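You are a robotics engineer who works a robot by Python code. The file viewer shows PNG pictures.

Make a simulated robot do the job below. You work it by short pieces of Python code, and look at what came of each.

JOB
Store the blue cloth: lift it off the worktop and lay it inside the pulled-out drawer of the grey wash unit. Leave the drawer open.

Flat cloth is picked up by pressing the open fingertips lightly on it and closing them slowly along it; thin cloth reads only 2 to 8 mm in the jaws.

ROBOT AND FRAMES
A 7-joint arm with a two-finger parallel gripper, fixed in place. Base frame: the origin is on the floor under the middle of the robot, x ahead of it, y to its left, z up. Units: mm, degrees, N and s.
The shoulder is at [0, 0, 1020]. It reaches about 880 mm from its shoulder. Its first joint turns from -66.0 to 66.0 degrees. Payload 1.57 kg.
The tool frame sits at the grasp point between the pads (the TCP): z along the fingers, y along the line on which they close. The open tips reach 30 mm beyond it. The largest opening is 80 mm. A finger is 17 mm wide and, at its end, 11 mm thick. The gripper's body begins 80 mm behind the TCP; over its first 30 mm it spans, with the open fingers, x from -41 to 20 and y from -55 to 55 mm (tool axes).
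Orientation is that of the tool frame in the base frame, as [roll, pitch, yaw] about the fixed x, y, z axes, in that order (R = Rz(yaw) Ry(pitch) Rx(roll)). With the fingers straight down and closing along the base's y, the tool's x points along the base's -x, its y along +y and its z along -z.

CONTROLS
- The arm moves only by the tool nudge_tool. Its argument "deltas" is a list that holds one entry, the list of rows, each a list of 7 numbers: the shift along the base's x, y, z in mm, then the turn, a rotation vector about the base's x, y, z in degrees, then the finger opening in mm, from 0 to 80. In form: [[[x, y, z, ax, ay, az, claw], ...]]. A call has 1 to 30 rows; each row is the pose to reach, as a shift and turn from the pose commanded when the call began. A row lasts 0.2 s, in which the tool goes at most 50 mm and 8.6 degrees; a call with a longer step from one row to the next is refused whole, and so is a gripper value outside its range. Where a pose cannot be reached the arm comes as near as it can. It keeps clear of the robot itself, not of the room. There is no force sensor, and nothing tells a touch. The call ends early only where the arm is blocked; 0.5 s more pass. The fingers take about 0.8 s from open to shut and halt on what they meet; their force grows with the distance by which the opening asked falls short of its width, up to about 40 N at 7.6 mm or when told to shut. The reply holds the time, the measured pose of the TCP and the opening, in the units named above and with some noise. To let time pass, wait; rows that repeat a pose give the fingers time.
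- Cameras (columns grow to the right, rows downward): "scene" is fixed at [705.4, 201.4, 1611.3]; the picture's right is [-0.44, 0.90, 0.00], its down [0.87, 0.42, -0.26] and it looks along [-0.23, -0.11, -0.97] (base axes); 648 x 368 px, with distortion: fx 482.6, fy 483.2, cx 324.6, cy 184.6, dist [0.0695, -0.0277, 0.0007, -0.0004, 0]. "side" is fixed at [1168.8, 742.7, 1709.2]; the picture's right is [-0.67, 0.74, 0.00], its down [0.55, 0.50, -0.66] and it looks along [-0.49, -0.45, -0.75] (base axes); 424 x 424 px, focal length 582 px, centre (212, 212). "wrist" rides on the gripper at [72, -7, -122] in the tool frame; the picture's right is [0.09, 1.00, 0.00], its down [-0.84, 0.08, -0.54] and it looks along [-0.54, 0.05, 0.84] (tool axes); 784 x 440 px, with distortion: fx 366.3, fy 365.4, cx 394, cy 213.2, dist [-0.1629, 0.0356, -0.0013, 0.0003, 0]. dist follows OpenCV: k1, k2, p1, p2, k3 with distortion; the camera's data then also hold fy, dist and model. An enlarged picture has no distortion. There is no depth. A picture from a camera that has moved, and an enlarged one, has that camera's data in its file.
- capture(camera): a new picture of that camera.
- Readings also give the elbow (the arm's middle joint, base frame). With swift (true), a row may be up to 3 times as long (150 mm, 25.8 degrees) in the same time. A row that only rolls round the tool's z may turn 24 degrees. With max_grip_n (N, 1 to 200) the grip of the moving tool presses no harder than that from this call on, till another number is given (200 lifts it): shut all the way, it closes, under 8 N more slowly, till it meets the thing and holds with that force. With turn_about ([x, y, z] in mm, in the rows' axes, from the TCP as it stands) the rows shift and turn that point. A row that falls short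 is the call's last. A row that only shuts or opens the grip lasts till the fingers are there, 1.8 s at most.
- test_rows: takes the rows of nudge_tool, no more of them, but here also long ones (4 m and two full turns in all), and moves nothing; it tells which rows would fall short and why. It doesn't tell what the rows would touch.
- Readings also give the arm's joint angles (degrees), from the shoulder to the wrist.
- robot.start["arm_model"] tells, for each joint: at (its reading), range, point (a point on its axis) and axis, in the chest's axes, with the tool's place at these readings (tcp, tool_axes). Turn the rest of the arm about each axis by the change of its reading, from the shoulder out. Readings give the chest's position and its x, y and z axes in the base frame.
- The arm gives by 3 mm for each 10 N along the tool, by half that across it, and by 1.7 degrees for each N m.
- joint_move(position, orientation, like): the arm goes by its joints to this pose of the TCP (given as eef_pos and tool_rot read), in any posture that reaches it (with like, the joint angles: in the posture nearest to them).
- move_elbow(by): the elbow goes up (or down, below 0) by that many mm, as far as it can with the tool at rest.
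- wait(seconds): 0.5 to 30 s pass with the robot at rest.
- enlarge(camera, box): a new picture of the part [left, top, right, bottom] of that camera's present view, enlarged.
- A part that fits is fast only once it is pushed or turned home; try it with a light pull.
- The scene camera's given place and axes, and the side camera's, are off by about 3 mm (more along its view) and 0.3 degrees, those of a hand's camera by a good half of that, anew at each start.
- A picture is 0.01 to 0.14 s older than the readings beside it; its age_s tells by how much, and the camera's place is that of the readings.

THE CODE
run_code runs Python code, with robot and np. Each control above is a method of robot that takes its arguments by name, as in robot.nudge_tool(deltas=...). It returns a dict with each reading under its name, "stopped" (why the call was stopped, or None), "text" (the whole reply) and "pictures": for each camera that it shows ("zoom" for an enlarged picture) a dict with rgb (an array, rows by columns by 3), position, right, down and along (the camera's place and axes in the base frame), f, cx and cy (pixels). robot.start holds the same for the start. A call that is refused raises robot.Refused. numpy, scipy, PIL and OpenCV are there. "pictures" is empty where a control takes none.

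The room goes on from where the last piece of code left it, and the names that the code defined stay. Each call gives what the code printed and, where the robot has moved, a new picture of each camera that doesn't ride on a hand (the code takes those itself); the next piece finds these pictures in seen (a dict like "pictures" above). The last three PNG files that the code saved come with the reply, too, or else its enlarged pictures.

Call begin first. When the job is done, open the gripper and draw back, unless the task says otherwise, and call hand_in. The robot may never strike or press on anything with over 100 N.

Request:
begin()

```text
The code runs in /workdir/runs/start0.
t: 0.0
eef_pos: [225.5, 285.2, 800.0]
tool_rot: [180.0, 0.0, -179.9]
grip_width: 80.1
joint angles: [-51.6, 22.4, 29.4, 107.3, 0.0, 20.9, 51.6]
elbow: [146.8, 184.3, 1282.3]
chest position: [0.1, -0.5, 1020.4]
chest axes: [[1.0, 0.0004, 0.0], [-0.0004, 1.0, 0.0], [0.0, 0.0, 1.0]]
at 0 s; pictures: scene, side
```

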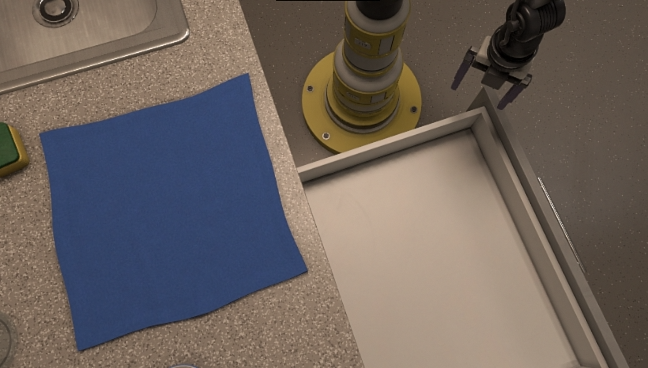

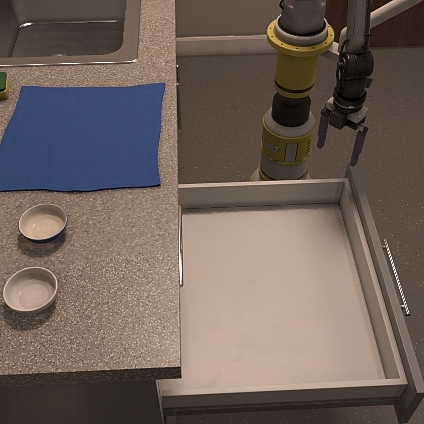

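```python
import json
from PIL import Image
print({k:(v if k!='pictures' else list(v.keys())) for k,v in robot.start.items() if k!='text'})
for k,p in robot.start['pictures'].items():
    print(k,{a:b for a,b in p.items() if a!='rgb'})
S=robot.start['pictures']
Image.fromarray(S['scene']['rgb']).resize((1296,736),Image.LANCZOS).save('scene.png')
Image.fromarray(S['side']['rgb']).resize((1060,1060),Image.LANCZOS).save('side.png')
w=robot.capture(camera='wrist')
print(w['text'])
print({a:b for a,b in w['pictures']['wrist'].items() if a!='rgb'})
Image.fromarray(w['pictures']['wrist']['rgb']).save('wrist.png')
```

```text
{'stopped': None, 't': 0.0, 'eef_pos': [225.5, 285.2, 800.0], 'tool_rot': [180.0, 0.0, -179.9], 'grip_width': 80.1, 'joint angles': [-51.6, 22.4, 29.4, 107.3, 0.0, 20.9, 51.6], 'elbow': [146.8, 184.3, 1282.3], 'chest position': [0.1, -0.5, 1020.4], 'chest axes': [[1.0, 0.0004, 0.0], [-0.0004, 1.0, 0.0], [0.0, 0.0, 1.0]], 'pictures': ['scene', 'wrist', 'side'], 'arm_model': {'at': [-51.59, 22.39, 29.35, 107.32, -0.01, 20.94, 51.57], 'range': [[-64.0, 64.0], [-84.0, 118.0], [-26.0, 95.0], [2.0, 147.0], [-164.0, 164.0], [-115.0, 115.0], [-172.0, 172.0]], 'point': [[0.0, 0.0, -118.0], [0.0, 0.0, 0.0], [43.7, 55.1, 170.9], [144.9, 182.8, 262.8], [182.2, 229.8, 186.3], [226.0, 285.1, 1.8], [226.0, 285.1, -64.2]], 'axis': [[0.0, 0.0, -1.0], [-0.7836, 0.6213, 0.0], [-0.7836, 0.6213, 0.0], [-0.7836, 0.6213, 0.0], [0.2221, 0.2801, -0.9339], [-0.7837, 0.6212, 0.0], [0.0001, 0.0, -1.0]], 'slides': [False, False, False, False, False, False, False], 'tcp': [226.0, 285.1, -219.2], 'tool_axes': [[-1.0, -0.0005, -0.0001], [-0.0005, 1.0, 0.0], [0.0001, 0.0, -1.0]]}}
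scene {'position': array([ 705.4,  201.4, 1611.3]), 'right': array([-0.4389,  0.8986,  0.    ]), 'down': array([ 0.8687,  0.4243, -0.2556]), 'along': array([-0.2297, -0.1122, -0.9668]), 'f': 482.6, 'cx': 324.6, 'cy': 184.6, 'fy': 483.2, 'dist': array([ 0.0695, -0.0277,  0.0007, -0.0004,  0.    ]), 'model': 'radial', 'age_s': 0.119}
wrist {'position': array([153.6, 278.5, 923.1]), 'right': array([-9.160e-02,  9.958e-01,  6.000e-04]), 'down': array([0.8373, 0.0766, 0.5414]), 'along': array([ 0.539 ,  0.05  , -0.8408]), 'f': 366.3, 'cx': 394.0, 'cy': 213.2, 'fy': 365.4, 'dist': array([-0.1629,  0.0356, -0.0013,  0.0003,  0.    ]), 'model': 'radial', 'age_s': 0.044}
side {'position': array([1168.8,  742.7, 1709.2]), 'right': array([-0.6722,  0.7404,  0.    ]), 'down': array([ 0.5542,  0.5031, -0.6631]), 'along': array([-0.4909, -0.4457, -0.7486]), 'f': 582.5, 'cx': 212.0, 'cy': 212.0, 'age_s': 0.129}
taken
{'position': array([153.6, 278.5, 923.1]), 'right': array([-9.160e-02,  9.958e-01,  6.000e-04]), 'down': array([0.8373, 0.0766, 0.5414]), 'along': array([ 0.539 ,  0.05  , -0.8408]), 'f': 366.3, 'cx': 394.0, 'cy': 213.2, 'fy': 365.4, 'dist': array([-0.1629,  0.0356, -0.0013,  0.0003,  0.    ]), 'model': 'radial', 'age_s': 0.044}
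at 0 s; pictures: scene.png, side.png, wrist.png
```

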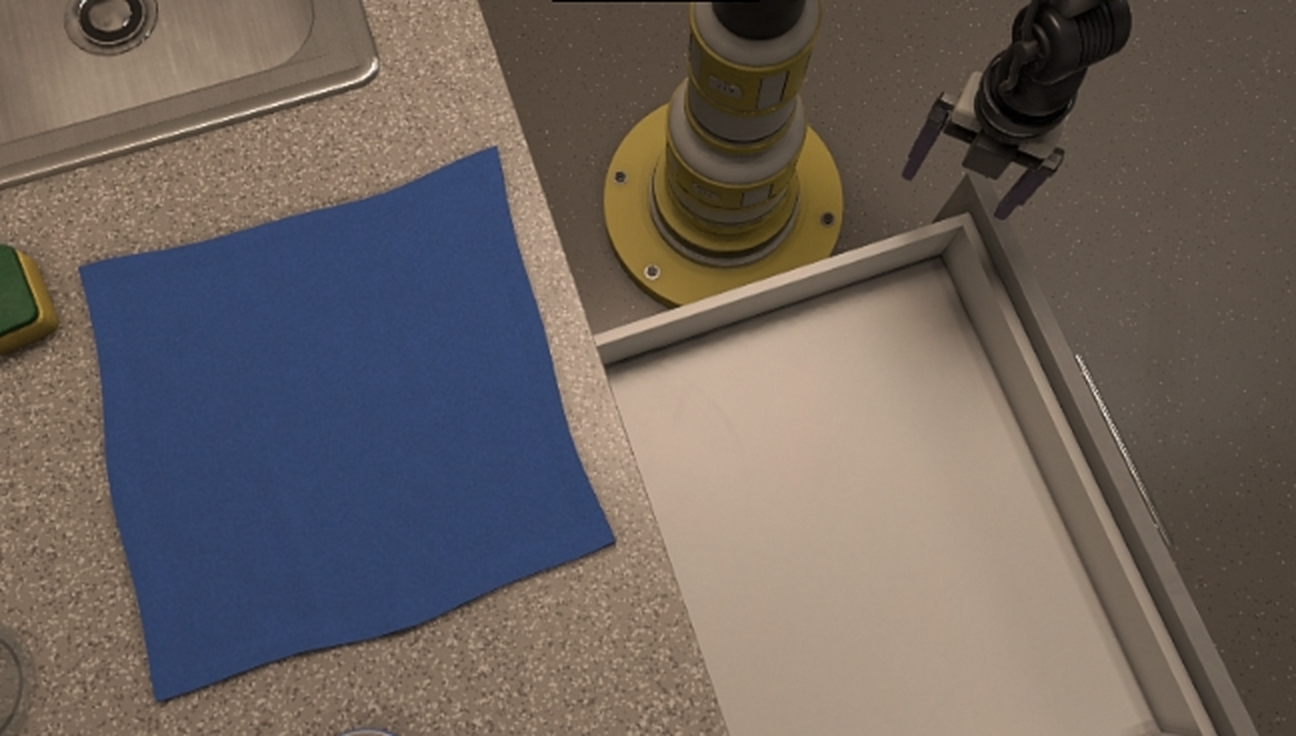

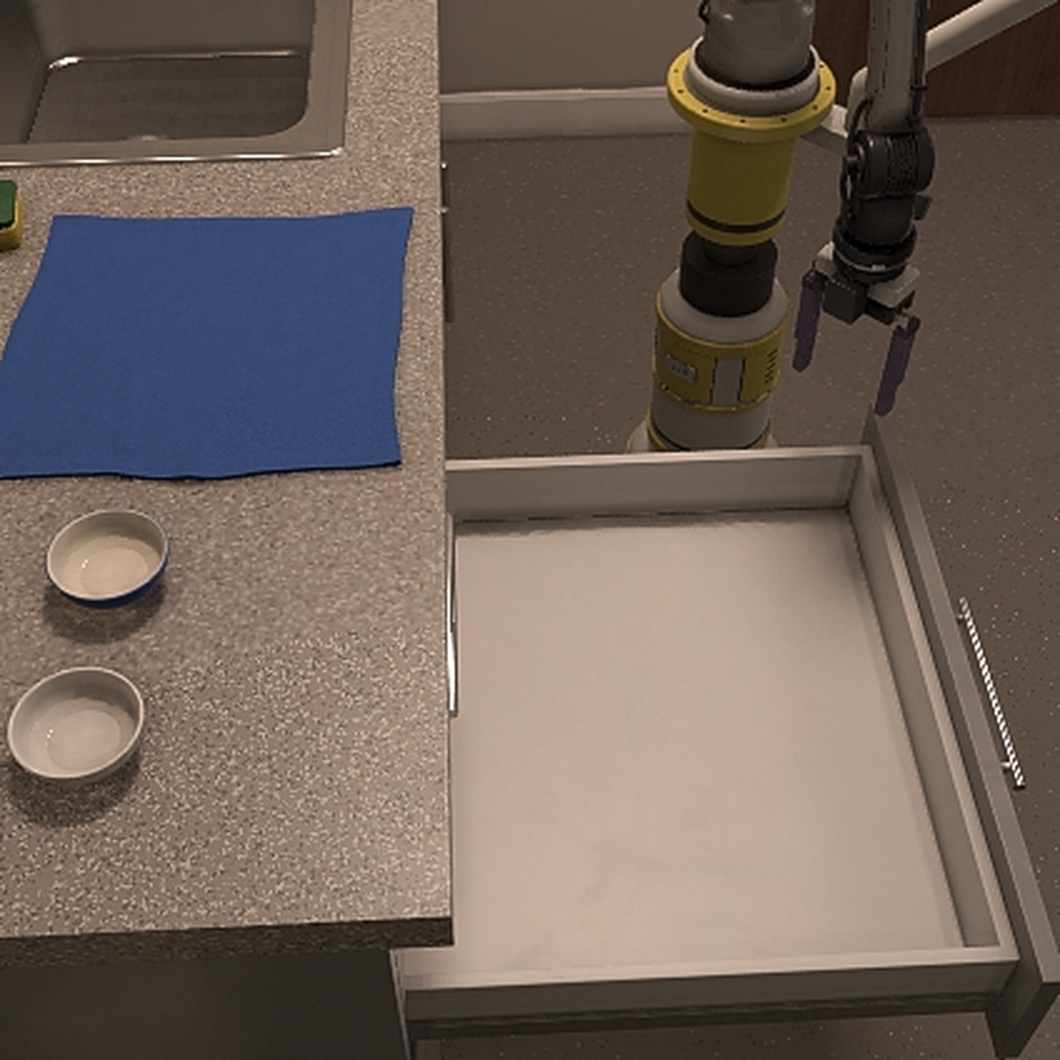

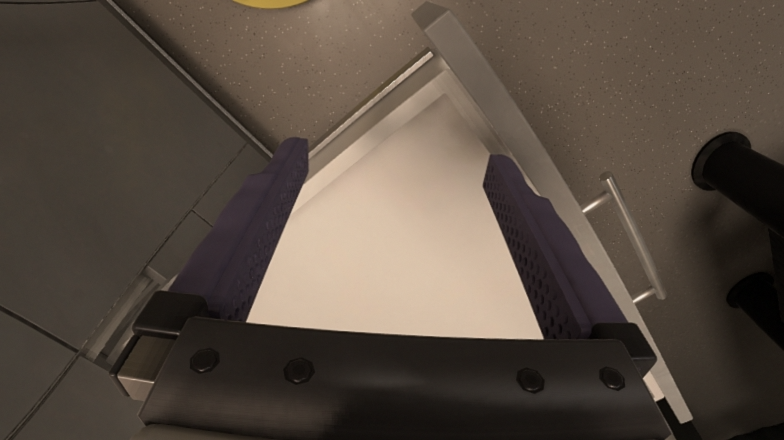

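```python
import cv2
from scipy.spatial.transform import Rotation as Rot
np.set_printoptions(precision=1,suppress=True)
def KD(p):
    K=np.array([[p['f'],0,p['cx']],[0,p.get('fy',p['f']),p['cy']],[0,0,1.]])
    return K,np.array(p.get('dist',np.zeros(5)),float)
def ray(p,u,v):
    K,D=KD(p)
    x,y=cv2.undistortPointsIter(np.array([[[u,v]]],float),K,D,None,None,(3,100,1e-9))[0,0]
    d=np.array(p['along'])+x*np.array(p['right'])+y*np.array(p['down'])
    return np.array(p['position'],float),d/np.linalg.norm(d)
def onz(p,u,v,z):
    o,d=ray(p,u,v); return o+d*(z-o[2])/d[2]
def tri(*obs):
    A=np.zeros((3,3));b=np.zeros(3);rs=[]
    for p,u,v in obs:
        o,d=ray(p,u,v);M=np.eye(3)-np.outer(d,d);A+=M;b+=M@o;rs.append((o,M))
    X=np.linalg.solve(A,b)
    return X,[round(float(np.linalg.norm(M@(X-o))),1) for o,M in rs]
def proj(p,X):
    K,D=KD(p);X=np.atleast_2d(np.array(X,float))-p['position']
    C=np.c_[X@p['right'],X@p['down'],X@p['along']]
    return cv2.projectPoints(C,np.zeros(3),np.zeros(3),K,D)[0][:,0]
sc,sd=S['scene'],S['side']
def a(u,v): return (sc,(u+.5)/2-.5,(v+.5)/2-.5)
def b(u,v): return (sd,(u+.5)/2.5-.5,(v+.5)/2.5-.5)
for n,x,y in [('A',(497,147),(413,208)),('B',(80,268),(54,216)),('D',(615,542),(400,463)),('dr top',(969,215),(868,448)),('dr floor',(941,257),(848,507)),('front top',(968,175),(872,413))]:
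    print(n,tri(a(*x),b(*y)))
for n,x in [('A',(497,147)),('B',(80,268)),('C',(159,700)),('D',(615,542)),('edge1',(480,0)),('edge2',(728,735))]:
    print(n,onz(*a(*x),850))
```

```text
A (array([432.2, -67.4, 918.4]), [1.7, 1.7])
B (array([ 657.6, -297.7,  917.8]), [1.2, 1.2])
D (array([665.5, 153.6, 918.8]), [1.0, 1.0])
dr top (array([204. , 313.6, 700.2]), [2.1, 2.1])
dr floor (array([221.5, 314.4, 628.7]), [0.6, 0.6])
front top (array([171.6, 294.9, 712.7]), [2.7, 2.7])
A [403.7 -92.8 850. ]
B [ 652.2 -345.4  850. ]
C [ 907.1 -100.5  850. ]
D [660.7 149.5 850. ]
edge1 [ 283.4 -174.   850. ]
edge2 [748.4 286.5 850. ]
at 0 s; pictures: none, as the robot has not moved
```

```python
ZT=916
E1=onz(*a(480,0),ZT);E2=onz(*a(728,735),ZT);E3=onz(*b(438,0),ZT);E4=onz(*b(451,917),ZT)
print(E1,E2,E3,E4)
e1=(E4-E3);e1/=np.linalg.norm(e1);print(e1*1000,np.degrees(np.arctan2(e1[1],e1[0])), np.degrees(np.arctan2(*(E2-E1)[[1,0]])))
e2=np.array([-e1[1],e1[0],0])
def uv(X): return np.array([X@e1,X@e2,X[2]])
def W(u,v,z): return u*e1+v*e2+np.array([0,0,z])
for n,X in [('E1',E1),('E2',E2),('E3',E3),('E4',E4)]: print(n,uv(X))
for n,x in [('A',(497,147)),('B',(80,268)),('C',(159,700)),('D',(615,542))]: print(n,uv(onz(*a(*x),918)),onz(*a(*x),918))
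for n,x,z in [('top near outer',(868,448),700),('top near left',(447,463),700),('top far',(1018,957),700),('top far left',(405,990),700),('floor near',(848,507),628),('floor near left',(457,522),628),('floor far',(963,945),628),('bowl1',(107,555),955),('bowl2',(77,722),955),('handle top',(452,520),800),('handle top',(453,712),800),('sponge',(18,215),940)]:
    X=onz(*b(*x),z);print(n,uv(X),X)
print('tcp',uv(np.array(robot.start['eef_pos'])))
r=robot.enlarge(camera='side',box=[130,140,290,424])
print(r['pictures']['zoom']['rgb'].shape)
```

```text
[ 320.  -141.5  916. ] [744.7 279.1 916. ] [ 151.6 -315.4  916. ] [905.3 440.  916. ]
[706.3 707.9   0. ] 45.0641412606864 44.72393753008747
E1 [ 125.9 -326.5  916. ]
E2 [ 723.6 -330.   916. ]
E3 [-116.2 -330.1  916. ]
E4 [ 950.9 -330.1  916. ]
A [ 257.1 -351.9  918. ] [430.7 -66.5 918. ]
B [ 254.1 -674.5  918. ] [ 656.9 -296.5  918. ]
C [ 575.9 -681.3  918. ] [889.1 -73.5 918. ]
D [ 578.6 -361.6  918. ] [664.6 154.2 918. ]
top near outer [367.1  75.  700. ] [206.2 312.8 700. ]
top near left [ 367.3 -335.2  700. ] [496.7  23.2 700. ]
top far [894.3  78.4 700. ] [576.1 688.4 700. ]
top far left [ 897.4 -371.5  700. ] [896.8 372.9 700. ]
floor near [378.7  64.9 628. ] [221.6 313.9 628. ]
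floor near left [ 379.6 -328.5  628. ] [500.6  36.7 628. ]
floor far [849.6  64.8 628. ] [554.2 647.2 628. ]
bowl1 [ 691.9 -559.5  955. ] [884.8  94.6 955. ]
bowl2 [ 828.4 -558.5  955. ] [980.5 191.9 955. ]
handle top [ 531.7 -328.5  800. ] [608.1 144.3 800. ]
handle top [ 725.8 -330.4  800. ] [746.5 280.4 800. ]
sponge [ 280.8 -698.3  940. ] [ 692.7 -294.4  940. ]
tcp [361.2  41.8 800. ]
(424, 424, 3)
at 0 s; pictures: 003_zoom.png
```

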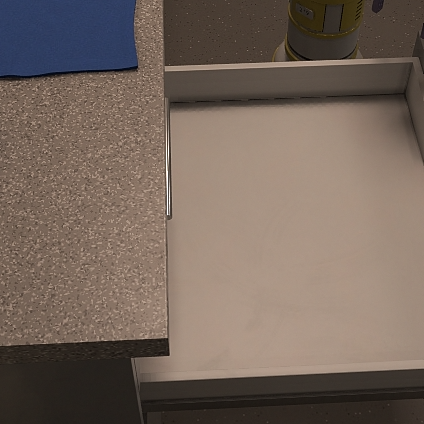

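```python
R0=np.array([[-1,0,0],[0,1,0],[0,0,-1.]])
def Rz(d): return Rot.from_euler('z',d,degrees=True).as_matrix()
def Rv(ax,d): ax=np.array(ax,float); return Rot.from_rotvec(ax/np.linalg.norm(ax)*np.radians(d)).as_matrix()
cmd={'p':np.array([225.6,285.1,800.]),'R':R0.copy(),'g':80.}
def row(p,R,g):
    return [*map(float,p-cmd['p']),*map(float,np.degrees(Rot.from_matrix(R@cmd['R'].T).as_rotvec())),float(g)]
def path(wps,step=25,astep=5):
    out=[];p0,Ra,g0=cmd['p'],cmd['R'],cmd['g']
    for p,R,g in wps:
        p=np.array(p,float);R=Ra if R is None else R;g=g0 if g is None else g
        rv=Rot.from_matrix(R@Ra.T).as_rotvec()
        n=max(1,int(np.ceil(max(np.linalg.norm(p-p0)/step,np.degrees(np.linalg.norm(rv))/astep))))
        for i in range(1,n+1):
            t=i/n;out.append((p0+(p-p0)*t,Rot.from_rotvec(rv*t).as_matrix()@Ra,g0+(g-g0)*t))
        p0,Ra,g0=p,R,g
    return out
def run(ps,quiet=False,**kw):
    for i in range(0,len(ps),30):
        ch=ps[i:i+30]
        r=robot.nudge_tool(deltas=[[row(*x) for x in ch]],**kw)
        cmd['p'],cmd['R'],cmd['g']=ch[-1]
        err=np.array(r['eef_pos'])-cmd['p']
        Rm=Rot.from_euler('xyz',r['tool_rot'],degrees=True).as_matrix()
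        if not quiet: print('t',r['t'],'pos',r['eef_pos'],'uv',uv(np.array(r['eef_pos'])),'err',err,'rerr',np.degrees(Rot.from_matrix(Rm@cmd['R'].T).as_rotvec()),'g',r['grip_width'],'q',r['joint angles'])
        if r['stopped'] or np.linalg.norm(err)>12:
            print('STOP',r['text']);raise RuntimeError('stopped')
    return r
def go(p,R=None,g=None,step=25,astep=5,**kw): return run(path([(p,R,g)],step,astep),**kw)
def test(wps): 
    r=robot.test_rows(deltas=[[row(np.array(p,float),R,80) for p,R in wps]]);print(r['text'])
def wr(name='wrist.png'):
    p=robot.capture(camera='wrist')['pictures']['wrist'];Image.fromarray(p['rgb']).save(name);return p
RG=Rz(45)@R0
def tilt(p,d,R=RG):
    rad=np.array([p[0],p[1],0.]);return Rv(np.cross(rad,[0,0,1]),d)@R
G=W(416,-415,946);print(G)
T=W(416,-440,1290);D1=W(580,-250,1290);D2=W(580,-270,960);D3=W(580,-30,670)
print(tilt(T,40)[:,2]*1000)
test([([225.6,285.1,1050],R0),(G+[0,0,100],RG),(G,RG),(G+[0,0,100],RG),(T,tilt(T,35)),(D1,tilt(D1,40)),(D2,tilt(D2,15)),(D3,RG)])
```

```text
[587.6   1.4 946. ]
[ 642.6  -17.3 -766. ]
every row is in reach
at 0 s; pictures: scene, side
```

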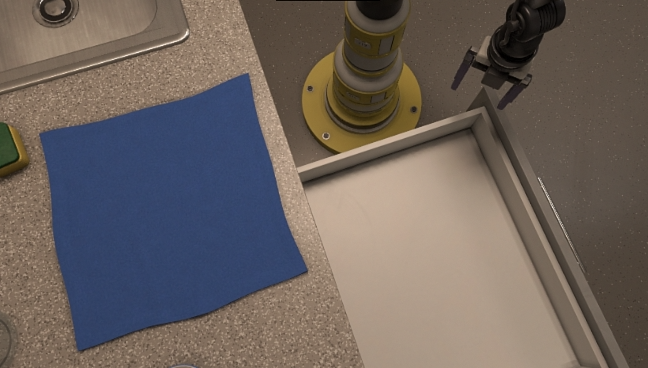

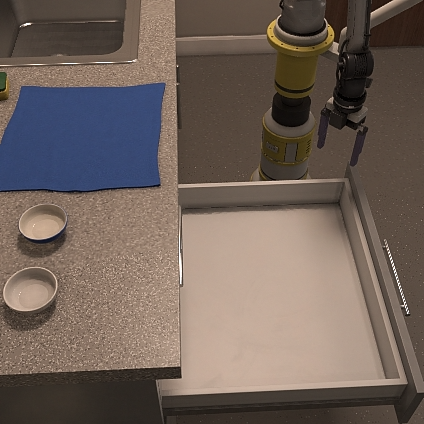

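```python
go([260,290,1050],R0)
go(W(416,-200,1050),RG)
w1=wr('w1.png')
go(W(416,-415,1030),RG)
w2=wr('w2.png')
```

```text
t 2.9 pos [261.1, 290.4, 1050.9] uv [ 390.    20.3 1050.9] err [1.1 0.4 0.9] rerr [0.  0.  0.1] g 80.1 q [-48.0, 8.9, 9.7, 96.4, 0.0, 65.0, 48.0]
t 5.2 pos [436.2, 151.4, 1049.5] uv [ 415.3 -201.8 1049.5] err [ 0.8 -1.8 -0.5] rerr [ 0.1 -0.  -0.2] g 80.1 q [-19.1, 21.0, 7.2, 81.3, 0.2, 70.5, -25.9]
t 7.4 pos [586.6, 2.8, 1028.7] uv [ 416.3 -413.3 1028.7] err [-1.   1.4 -1.3] rerr [ 0.1  0.1 -0.2] g 80.1 q [-0.2, 49.1, -1.3, 46.6, 0.1, 85.6, -44.6]
at 7 s; pictures: scene, side, w1.png, w2.png
```

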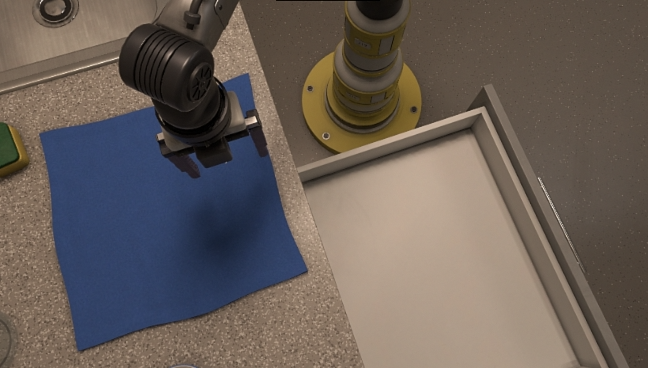

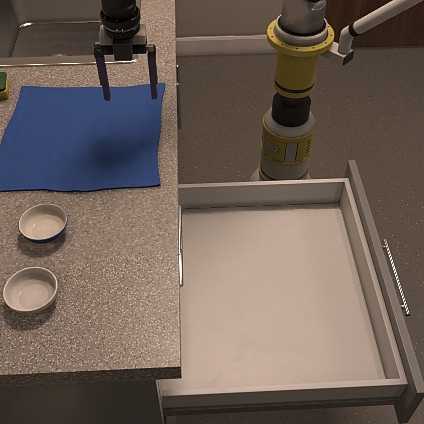

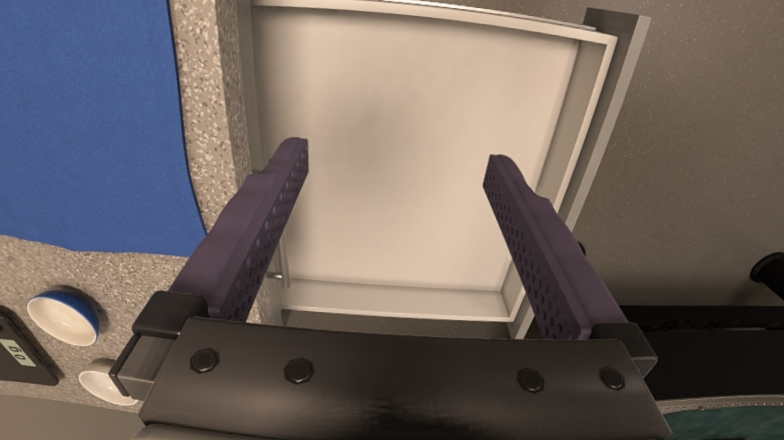

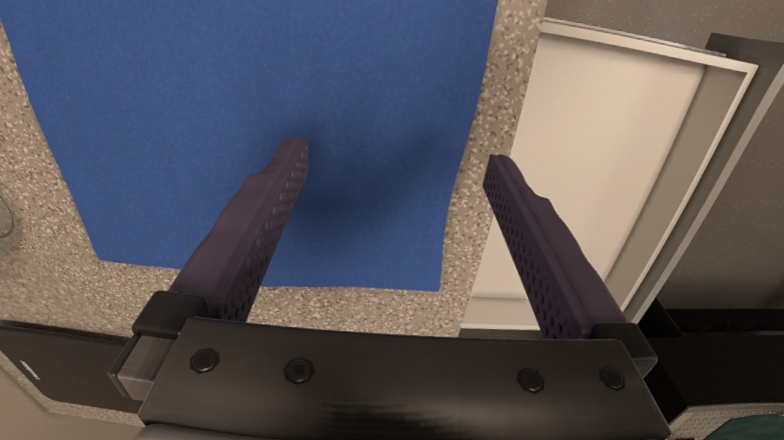

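```python
for n,o in [('D',[(w2,439,291),a(615,542),b(400,463)]),('D',[(w2,439,291),a(615,542)]),('C',[(w2,99,260),a(159,700)]),('drawer top corner',[(w1,617,37),(w2,758,65),b(868,448),a(969,215)]),('floor far',[(w1,502,291),a(1135,700)]),('floor near',[(w1,578,41),a(941,257),b(848,507)])]:
    X,e=tri(*o);print(n,uv(X),e)
for px in [(497,0),(480,80),(463,150),(446,220),(439,291)]: print(uv(onz(w2,*px,917)))
for px in [(502,291),(280,280),(578,41)]: print('floor',uv(onz(w1,*px,628)))
for px in [(515,317),(284,305),(256,5),(255,100)]: print('top',uv(onz(w1,*px,700)))
Image.fromarray(w1['rgb']).resize((1568,880),Image.LANCZOS).save('w1.png')
```

```text
D [ 577.4 -361.9  916.6] [1.9, 1.1, 2.0]
D [ 578.1 -360.7  914.9] [0.9, 0.9]
C [ 575.3 -683.2  915.5] [0.8, 0.8]
drawer top corner [359.   81.6 691.8] [1.8, 2.0, 3.4, 4.3]
floor far [845.3  51.6 652.4] [4.2, 4.2]
floor near [376.4  66.1 624.3] [1.9, 2.1, 0.7]
[ 343.1 -361.   917. ]
[ 391.1 -362.4  917. ]
[ 440.  -364.8  917. ]
[ 499.  -367.1  917. ]
[ 575.8 -360.4  917. ]
floor [869.9  68.8 628. ]
floor [ 878.6 -395.   628. ]
floor [375.3  62.4 628. ]
top [869.8  78.2 700. ]
top [ 873.  -369.1  700. ]
top [ 368.3 -370.4  700. ]
top [ 486.3 -379.5  700. ]
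at 7 s; pictures: w1.png
```

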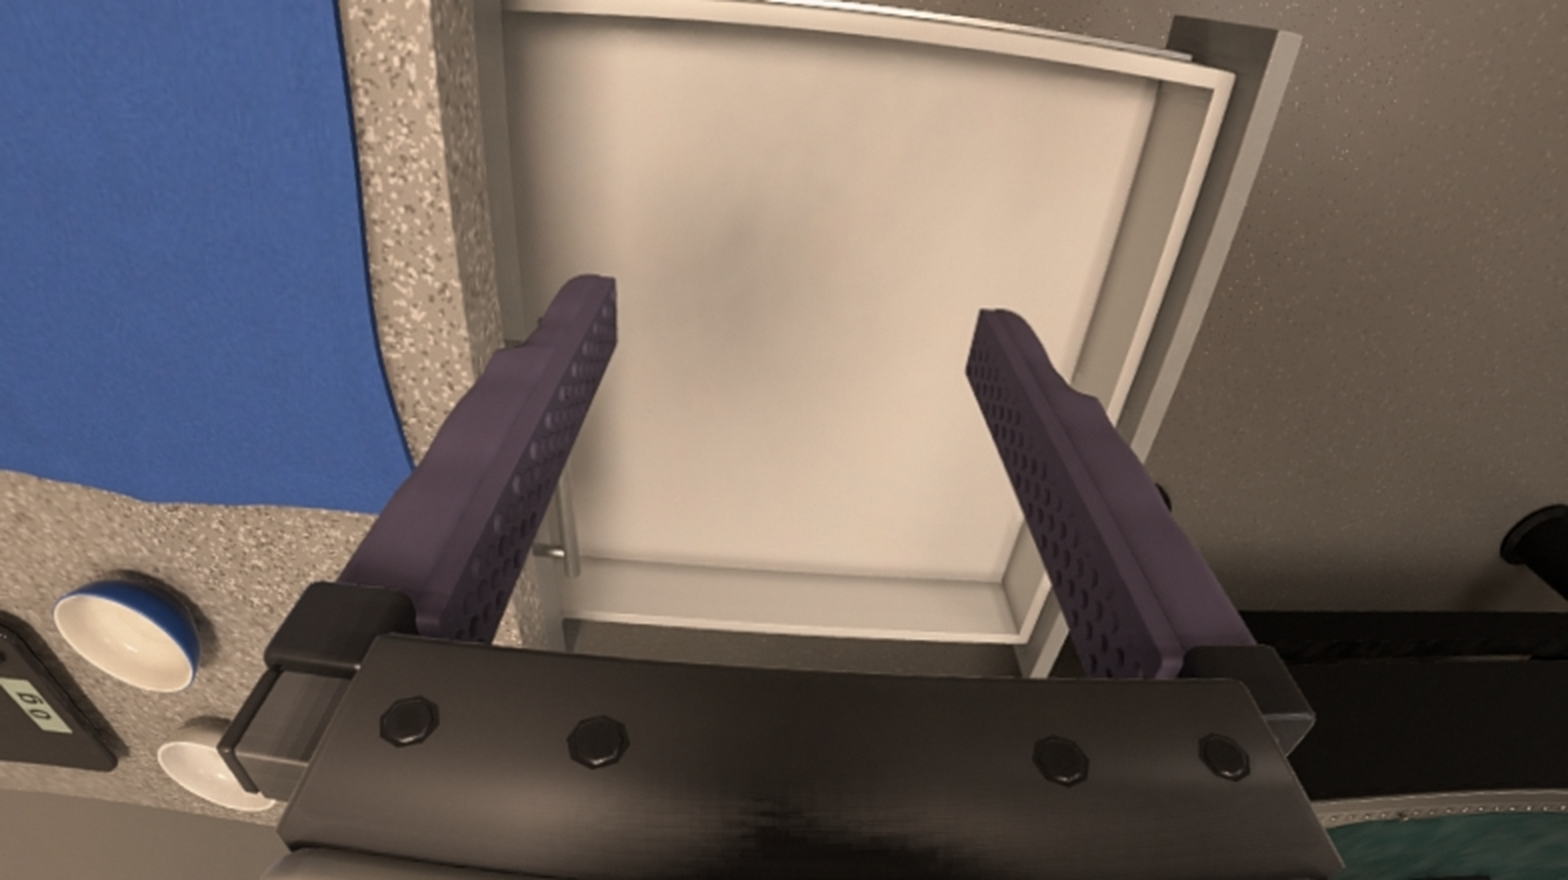

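```python
go(W(416,-421,975),RG,step=15)
go(W(416,-421,955),RG,step=8)
for z in [952,950,948,946,944]:
    go(W(416,-421,z),RG)
w3=wr('w3.png')
```

```text
t 8.6 pos [592.4, -3.7, 976.4] uv [ 415.8 -422.   976.4] err [ 0.5 -0.8  1.4] rerr [-0.  -0.  -0.2] g 80.1 q [0.3, 49.0, 2.6, 51.3, 0.1, 77.1, -45.1]
t 9.5 pos [592.8, -2.6, 955.9] uv [ 416.9 -421.5  955.9] err [0.9 0.3 0.9] rerr [-0.  -0.  -0.2] g 80.1 q [0.3, 49.2, 3.9, 52.5, 0.1, 74.2, -45.1]
t 10.0 pos [591.8, -2.0, 952.6] uv [ 416.6 -420.3  952.6] err [-0.1  0.9  0.6] rerr [-0.  -0.  -0.2] g 80.1 q [0.3, 49.0, 4.3, 53.1, 0.1, 73.5, -45.1]
t 10.5 pos [591.1, -2.2, 951.4] uv [ 415.9 -420.   951.4] err [-0.8  0.7  1.4] rerr [-0.  -0.  -0.2] g 80.1 q [0.3, 49.0, 4.4, 53.3, 0.1, 73.2, -45.1]
t 11.0 pos [592.0, -3.6, 949.1] uv [ 415.6 -421.6  949.1] err [ 0.1 -0.7  1.1] rerr [-0.  -0.  -0.2] g 80.1 q [0.3, 49.0, 4.6, 53.4, 0.1, 72.9, -45.1]
t 11.7 pos [591.9, -1.3, 947.1] uv [ 417.1 -419.9  947.1] err [0.  1.6 1.1] rerr [-0.  -0.  -0.2] g 80.1 q [0.2, 49.1, 4.7, 53.4, 0.1, 72.7, -45.0]
t 12.2 pos [590.9, -2.6, 945.4] uv [ 415.5 -420.1  945.4] err [-1.   0.3  1.4] rerr [-0.  -0.  -0.2] g 80.1 q [0.3, 49.1, 4.9, 53.7, 0.1, 72.4, -45.1]
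at 12 s; pictures: scene, side, w3.png
```

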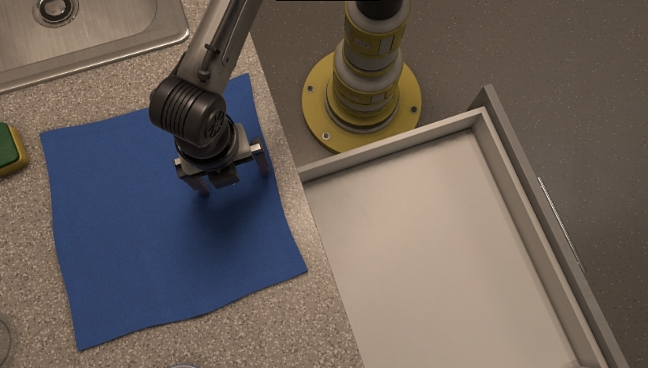

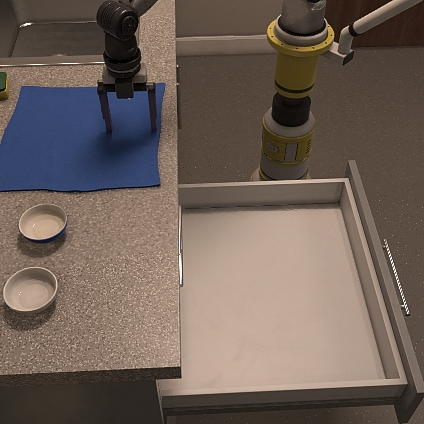

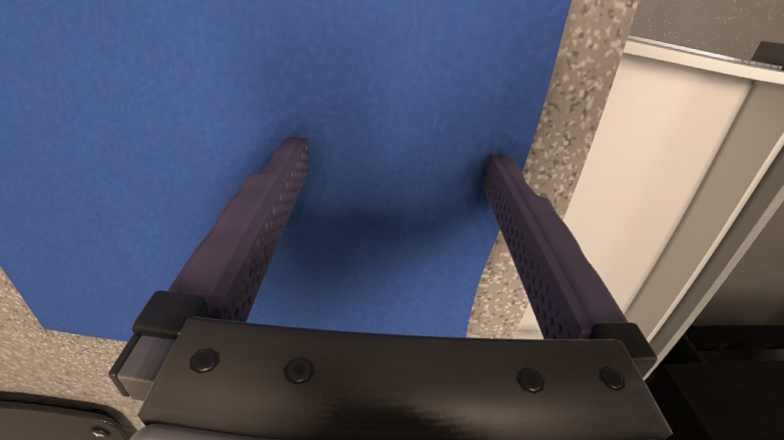

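```python
def avgpos(n=3):
    return np.mean([robot.wait(seconds=0.5)['eef_pos'] for _ in range(n)],0)
print(avgpos()-cmd['p'])
for z in [942.5,941,939.5,938]:
    go(W(416,-421,z),RG)
    e=avgpos()-cmd['p'];print(z,e)
    if e[2]>2.8: break
w3=wr('w3.png')
```

```text
[-1.   0.3  1.4]
t 14.2 pos [592.0, -2.0, 943.6] uv [ 416.7 -420.5  943.6] err [0.1 0.9 1.1] rerr [-0.  -0.  -0.2] g 80.1 q [0.3, 49.2, 4.9, 53.6, 0.1, 72.3, -45.2]
942.5 [0.1 0.8 1. ]
t 16.3 pos [592.3, -2.5, 943.1] uv [ 416.6 -421.1  943.1] err [0.4 0.4 2.1] rerr [ 0.1 -0.1 -0.2] g 80.1 q [0.4, 49.3, 4.9, 53.5, 0.1, 72.2, -45.2]
941 [0.4 0.4 2.1]
t 18.2 pos [592.4, -4.4, 943.8] uv [ 415.3 -422.5  943.8] err [ 0.5 -1.5  4.3] rerr [-0.  -0.  -0.2] g 80.1 q [0.3, 49.5, 4.8, 53.3, 0.1, 72.4, -45.2]
939.5 [ 0.4 -1.5  4.3]
at 20 s; pictures: scene, side, w3.png
```

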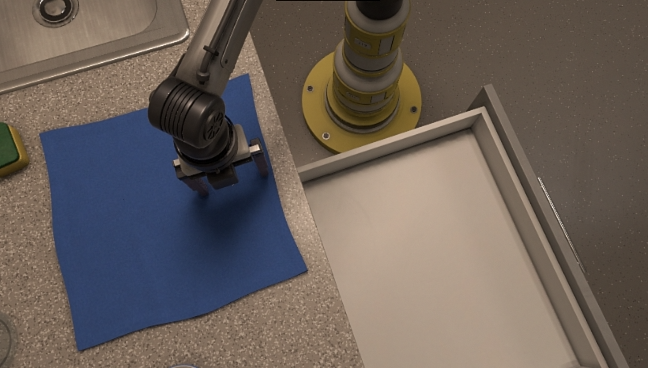

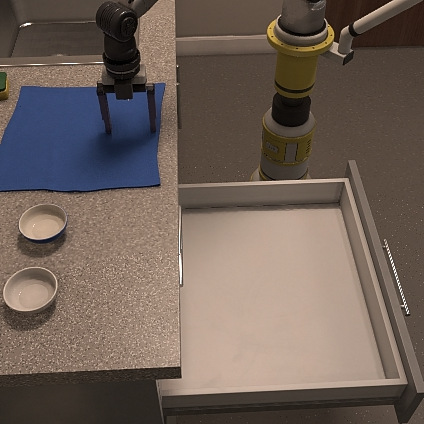

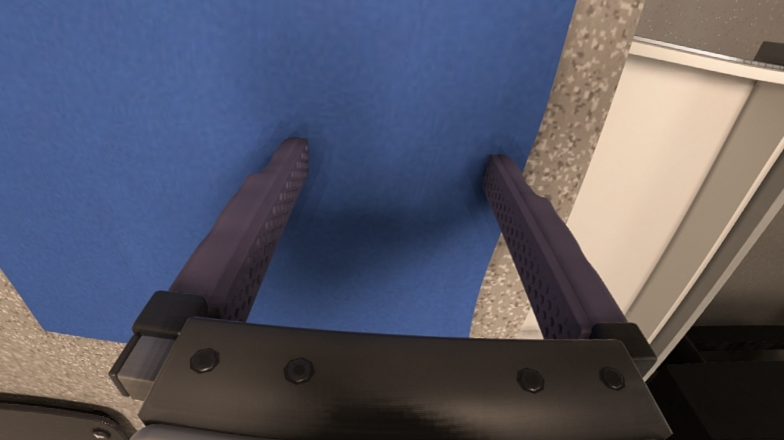

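```python
ps=[(cmd['p'].copy(),RG,g) for g in np.arange(76,-1,-4.)]+[(cmd['p'].copy(),RG,0.)]*3
r=run(ps)
w3=wr('w3.png')
```

```text
t 27.2 pos [593.4, -3.6, 943.5] uv [ 416.6 -422.6  943.5] err [ 1.5 -0.7  4. ] rerr [-0.2 -0.4  0.2] g 7.7 q [0.2, 49.3, 4.9, 53.4, -0.2, 72.0, -45.4]
at 27 s; pictures: scene, side, w3.png
```

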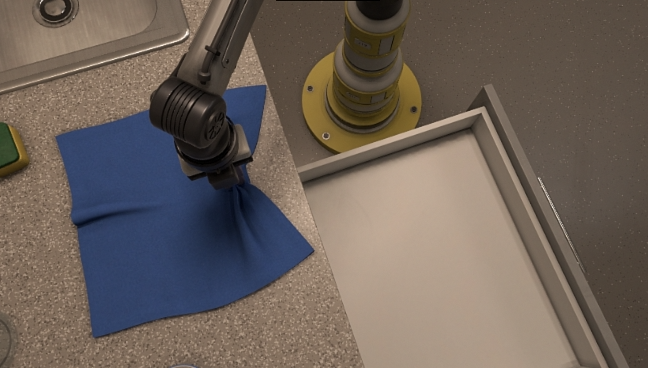

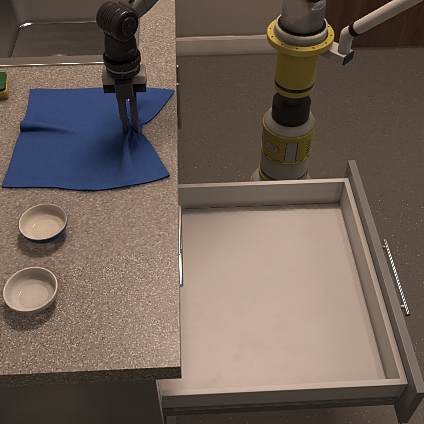

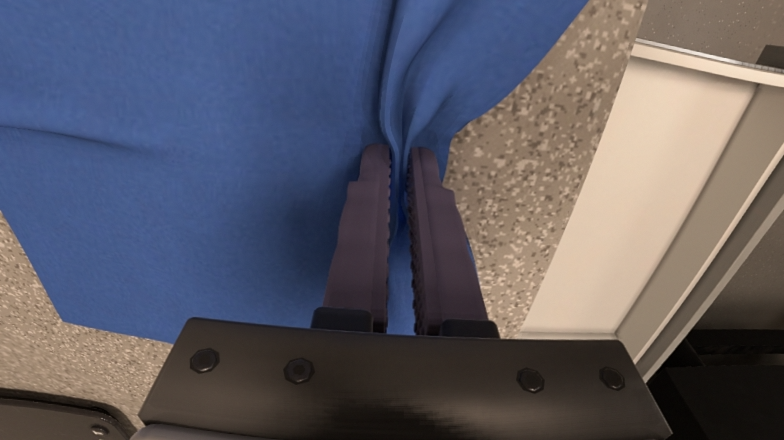

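```python
go(W(416,-421,965),RG,step=6)
P=W(416,-425,1055)
go(P,tilt(P,5),step=12)
w3=wr('w3.png')
```

```text
t 28.6 pos [593.5, -3.5, 965.3] uv [ 416.7 -422.6  965.3] err [ 1.6 -0.6  0.3] rerr [-0.2 -0.2  0.3] g 7.5 q [0.2, 48.8, 3.6, 52.1, -0.1, 75.3, -45.4]
t 30.7 pos [593.7, -5.9, 1056.6] uv [ 415.2 -424.4 1056.6] err [-1.  -0.2  1.6] rerr [-0.2  0.3  0.1] g 7.5 q [0.5, 46.3, -1.2, 46.7, -0.1, 83.3, -45.6]
at 31 s; pictures: scene, side, w3.png
```

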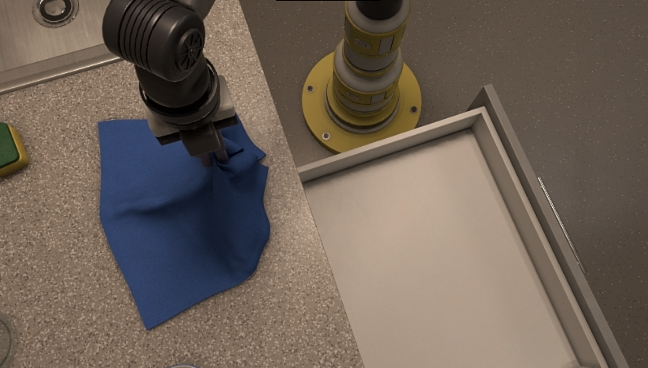

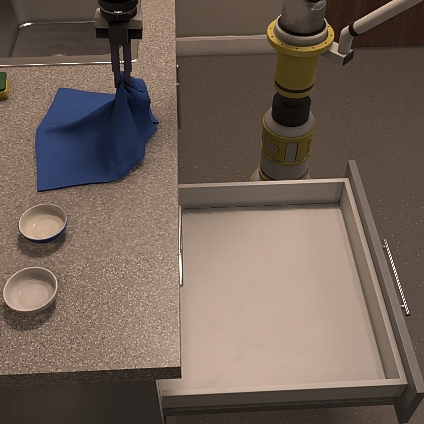

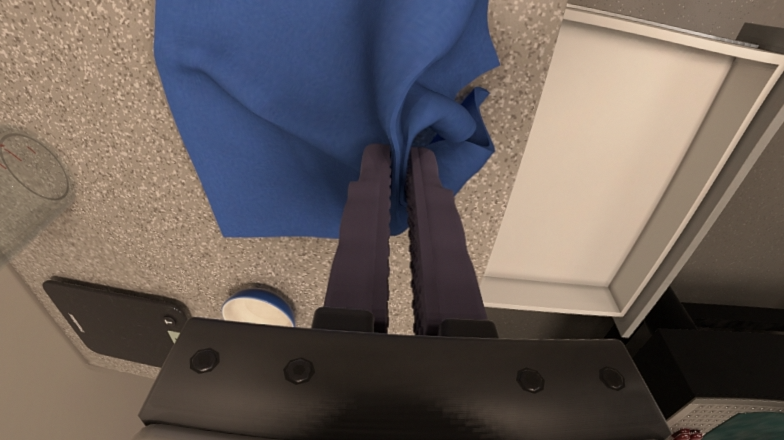

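```python
P1=W(416,-430,1160);P2=W(416,-430,1255)
test([(P1,tilt(P1,16)),(P2,tilt(P2,27))])
run(path([(P1,tilt(P1,16),0),(P2,tilt(P2,27),0)],step=14))
robot.wait(seconds=1)
w3=wr('w3.png')
```

```text
every row is in reach
t 34.4 pos [598.3, -7.7, 1254.7] uv [ 417.1 -429.  1254.7] err [ 0.1  1.5 -0.3] rerr [ 0.1  0.  -0.1] g 7.5 q [0.8, 43.8, -10.4, 29.0, 0.1, 90.7, -45.8]
at 37 s; pictures: scene, side, w3.png
```

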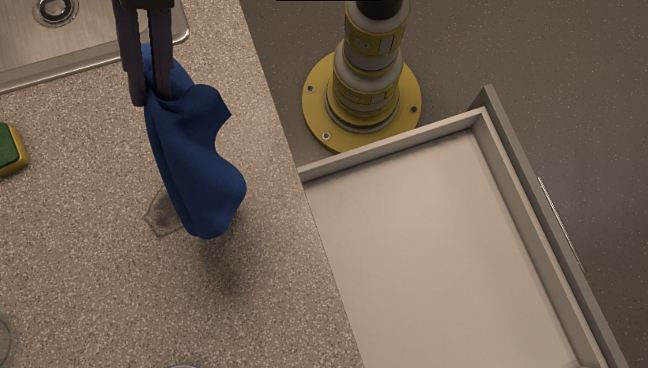

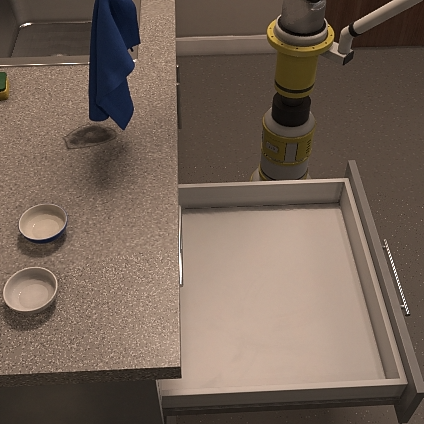

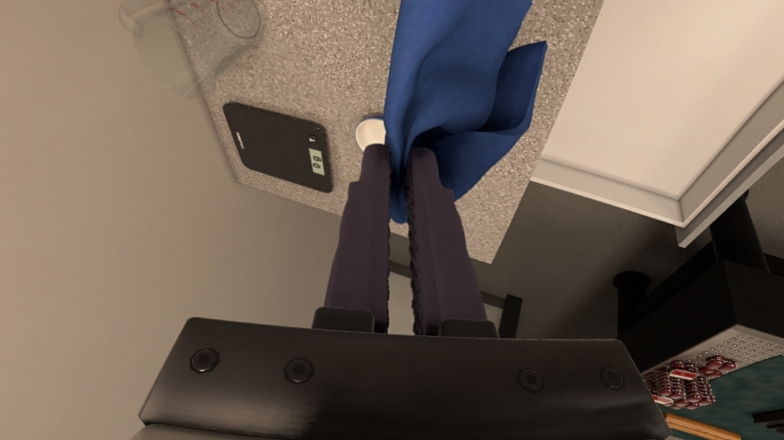

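```python
z1=robot.enlarge(camera='side',box=[50,50,170,170])
z2=robot.enlarge(camera='scene',box=[90,150,290,270])
```

```text
at 37 s; pictures: 050_zoom.png, 051_zoom.png
```

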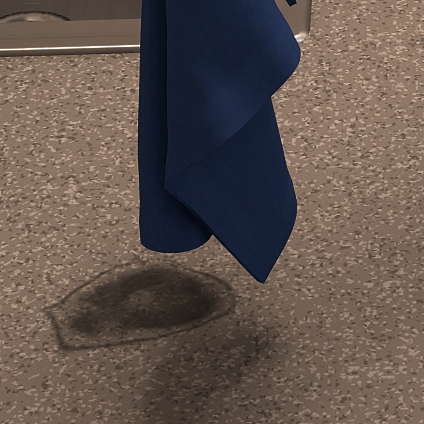

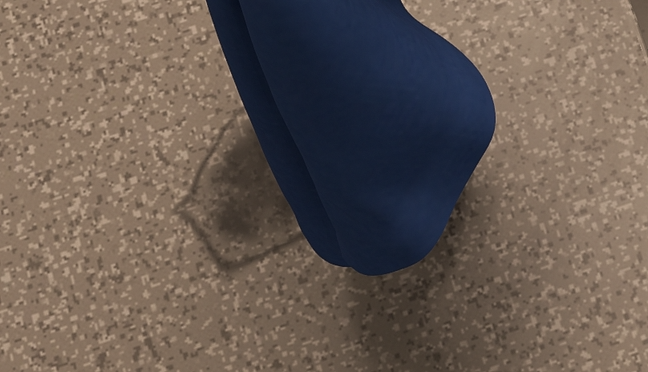

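```python
o,d=ray(sd,124.4,130)
for u in (400,430,460):
    t=(u-o@e1)/(d@e1);print(uv(o+t*d))
Q1=W(450,-230,1255);Q2=W(600,-230,1200);Q3=W(600,-240,1000)
test([(Q1,tilt(Q1,27)),(Q2,tilt(Q2,30)),(Q3,tilt(Q3,15))])
run(path([(Q1,tilt(Q1,27),0),(Q2,tilt(Q2,30),0),(Q3,tilt(Q3,15),0)],step=16))
robot.wait(seconds=1.5)
w3=wr('w3.png')
```

```text
[ 400.  -440.7  904.8]
[ 430.  -436.3  930.2]
[ 460.  -432.   955.5]
every row is in reach
t 43.6 pos [590.7, 259.2, 1091.4] uv [ 600.7 -235.1 1091.4] err [ 0.3  0.7 -0.9] rerr [ 0.1 -0.1  0. ] g 7.4 q [-23.7, 42.2, 0.6, 48.0, 0.0, 67.1, -21.4]
t 45.5 pos [594.0, 254.6, 1000.4] uv [ 599.8 -240.7 1000.4] err [ 0.3 -0.6  0.4] rerr [-0.  -0.3 -0. ] g 7.4 q [-23.2, 47.2, 4.1, 49.0, 0.0, 64.5, -21.7]
at 48 s; pictures: scene, side, w3.png
```

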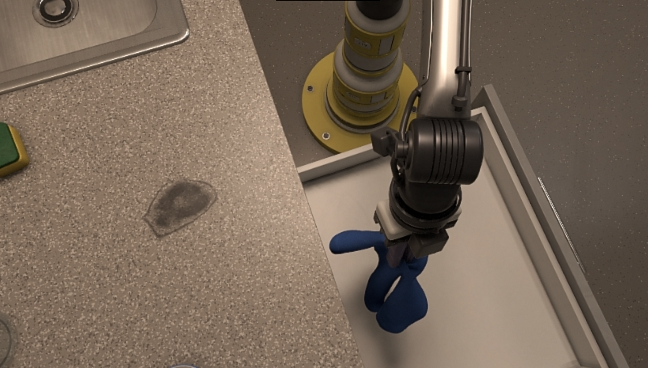

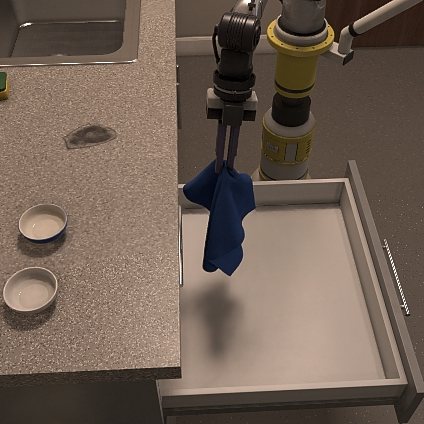

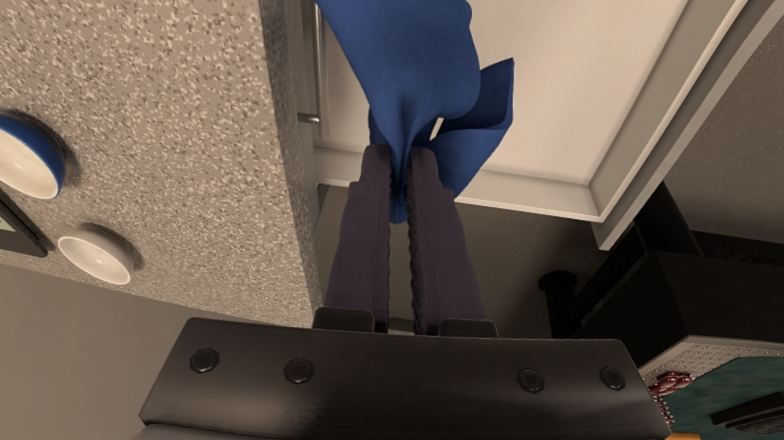

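```python
wps=[(W(600,-228,930),13),(W(600,-205,870),11),(W(600,-165,810),9)]
run(path([(p,tilt(p,t),0) for p,t in wps],step=12))
robot.wait(seconds=0.7)
w3=wr('w3.png')
```

```text
t 51.7 pos [541.0, 307.7, 809.7] uv [ 599.9 -165.6  809.7] err [ 0.4 -0.5 -0.3] rerr [ 0.  -0.2  0.2] g 7.1 q [-29.6, 57.4, 6.8, 61.4, 0.1, 45.2, -15.7]
at 53 s; pictures: scene, side, w3.png
```

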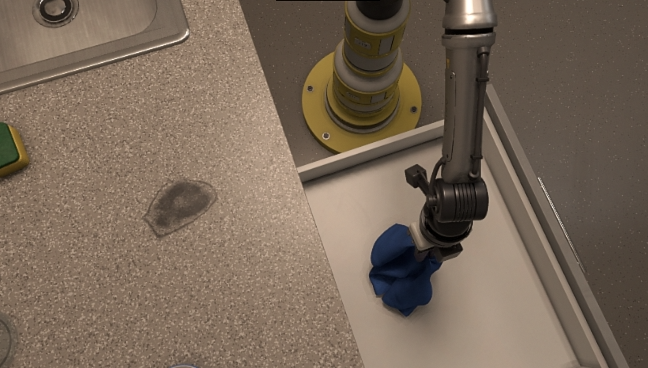

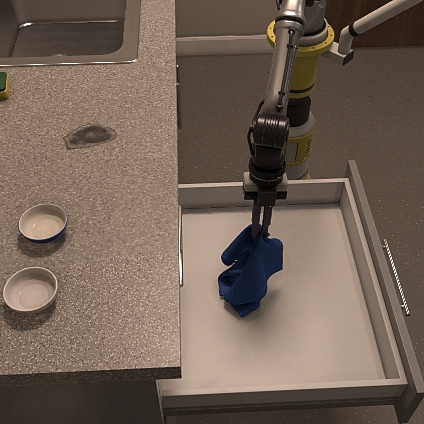

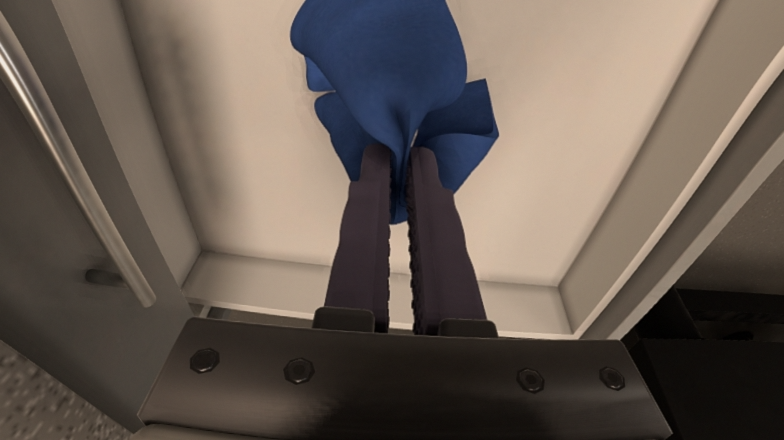

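```python
wps=[(W(600,-100,765),7),(W(600,-40,715),5)]
test([(p,tilt(p,t)) for p,t in wps]+[(W(600,-25,675),tilt(W(600,-25,675),5))])
run(path([(p,tilt(p,t),0) for p,t in wps],step=12))
robot.wait(seconds=0.7)
w3=wr('w3.png')
```

```text
every row is in reach
t 56.2 pos [452.5, 396.3, 716.4] uv [600.1 -40.4 716.4] err [ 0.4 -0.2  1.4] rerr [ 0.1 -0.1 -0.1] g 7.1 q [-41.3, 65.2, 9.8, 58.9, -0.2, 41.1, -3.4]
at 57 s; pictures: scene, side, w3.png
```

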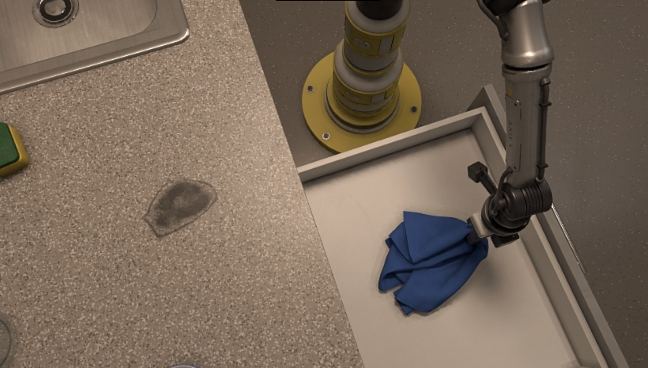

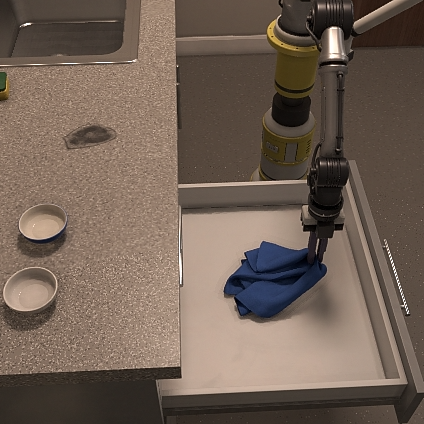

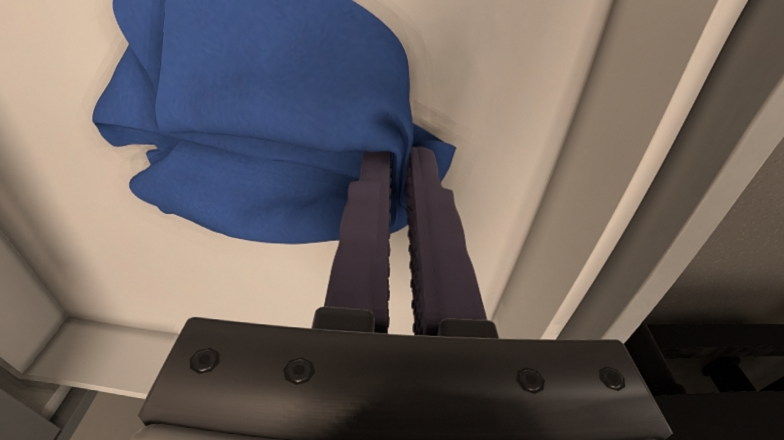

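```python
P=W(600,-18,678);RP=tilt(P,5)
go(P,RP,0,step=7)
run([(P,RP,g) for g in (12,20,30,40,50,60,60)])
robot.wait(seconds=0.7)
w3=wr('w3.png')
go(P+[0,0,60],RP,60,step=8)
go(W(590,-25,830),RP,60,step=15)
robot.wait(seconds=1)
w4=wr('w4.png')
```

```text
t 58.9 pos [436.2, 411.2, 679.4] uv [599.2 -18.3 679.4] err [-0.3 -0.8  1.4] rerr [-0.2 -0.1 -0. ] g 7.1 q [-43.5, 69.3, 10.6, 56.5, -0.5, 38.6, -1.1]
t 75.2 pos [436.6, 411.3, 678.9] uv [599.5 -18.6 678.9] err [ 0.1 -0.7  0.9] rerr [ 0.3  0.  -0.2] g 60.2 q [-43.2, 69.2, 10.7, 56.6, 0.3, 38.4, -1.8]
t 77.8 pos [436.9, 411.8, 738.2] uv [600.1 -18.4 738.2] err [ 0.4 -0.2  0.2] rerr [ 0.2 -0.  -0.2] g 60.2 q [-43.2, 62.1, 10.2, 60.6, 0.3, 41.9, -1.8]
t 79.7 pos [435.1, 398.8, 830.2] uv [589.6 -26.3 830.2] err [ 0.7 -1.2  0.2] rerr [ 0.3  0.  -0.2] g 60.2 q [-42.5, 51.6, 9.0, 65.9, 0.4, 48.3, -2.6]
at 81 s; pictures: scene, side, w3.png, w4.png
```

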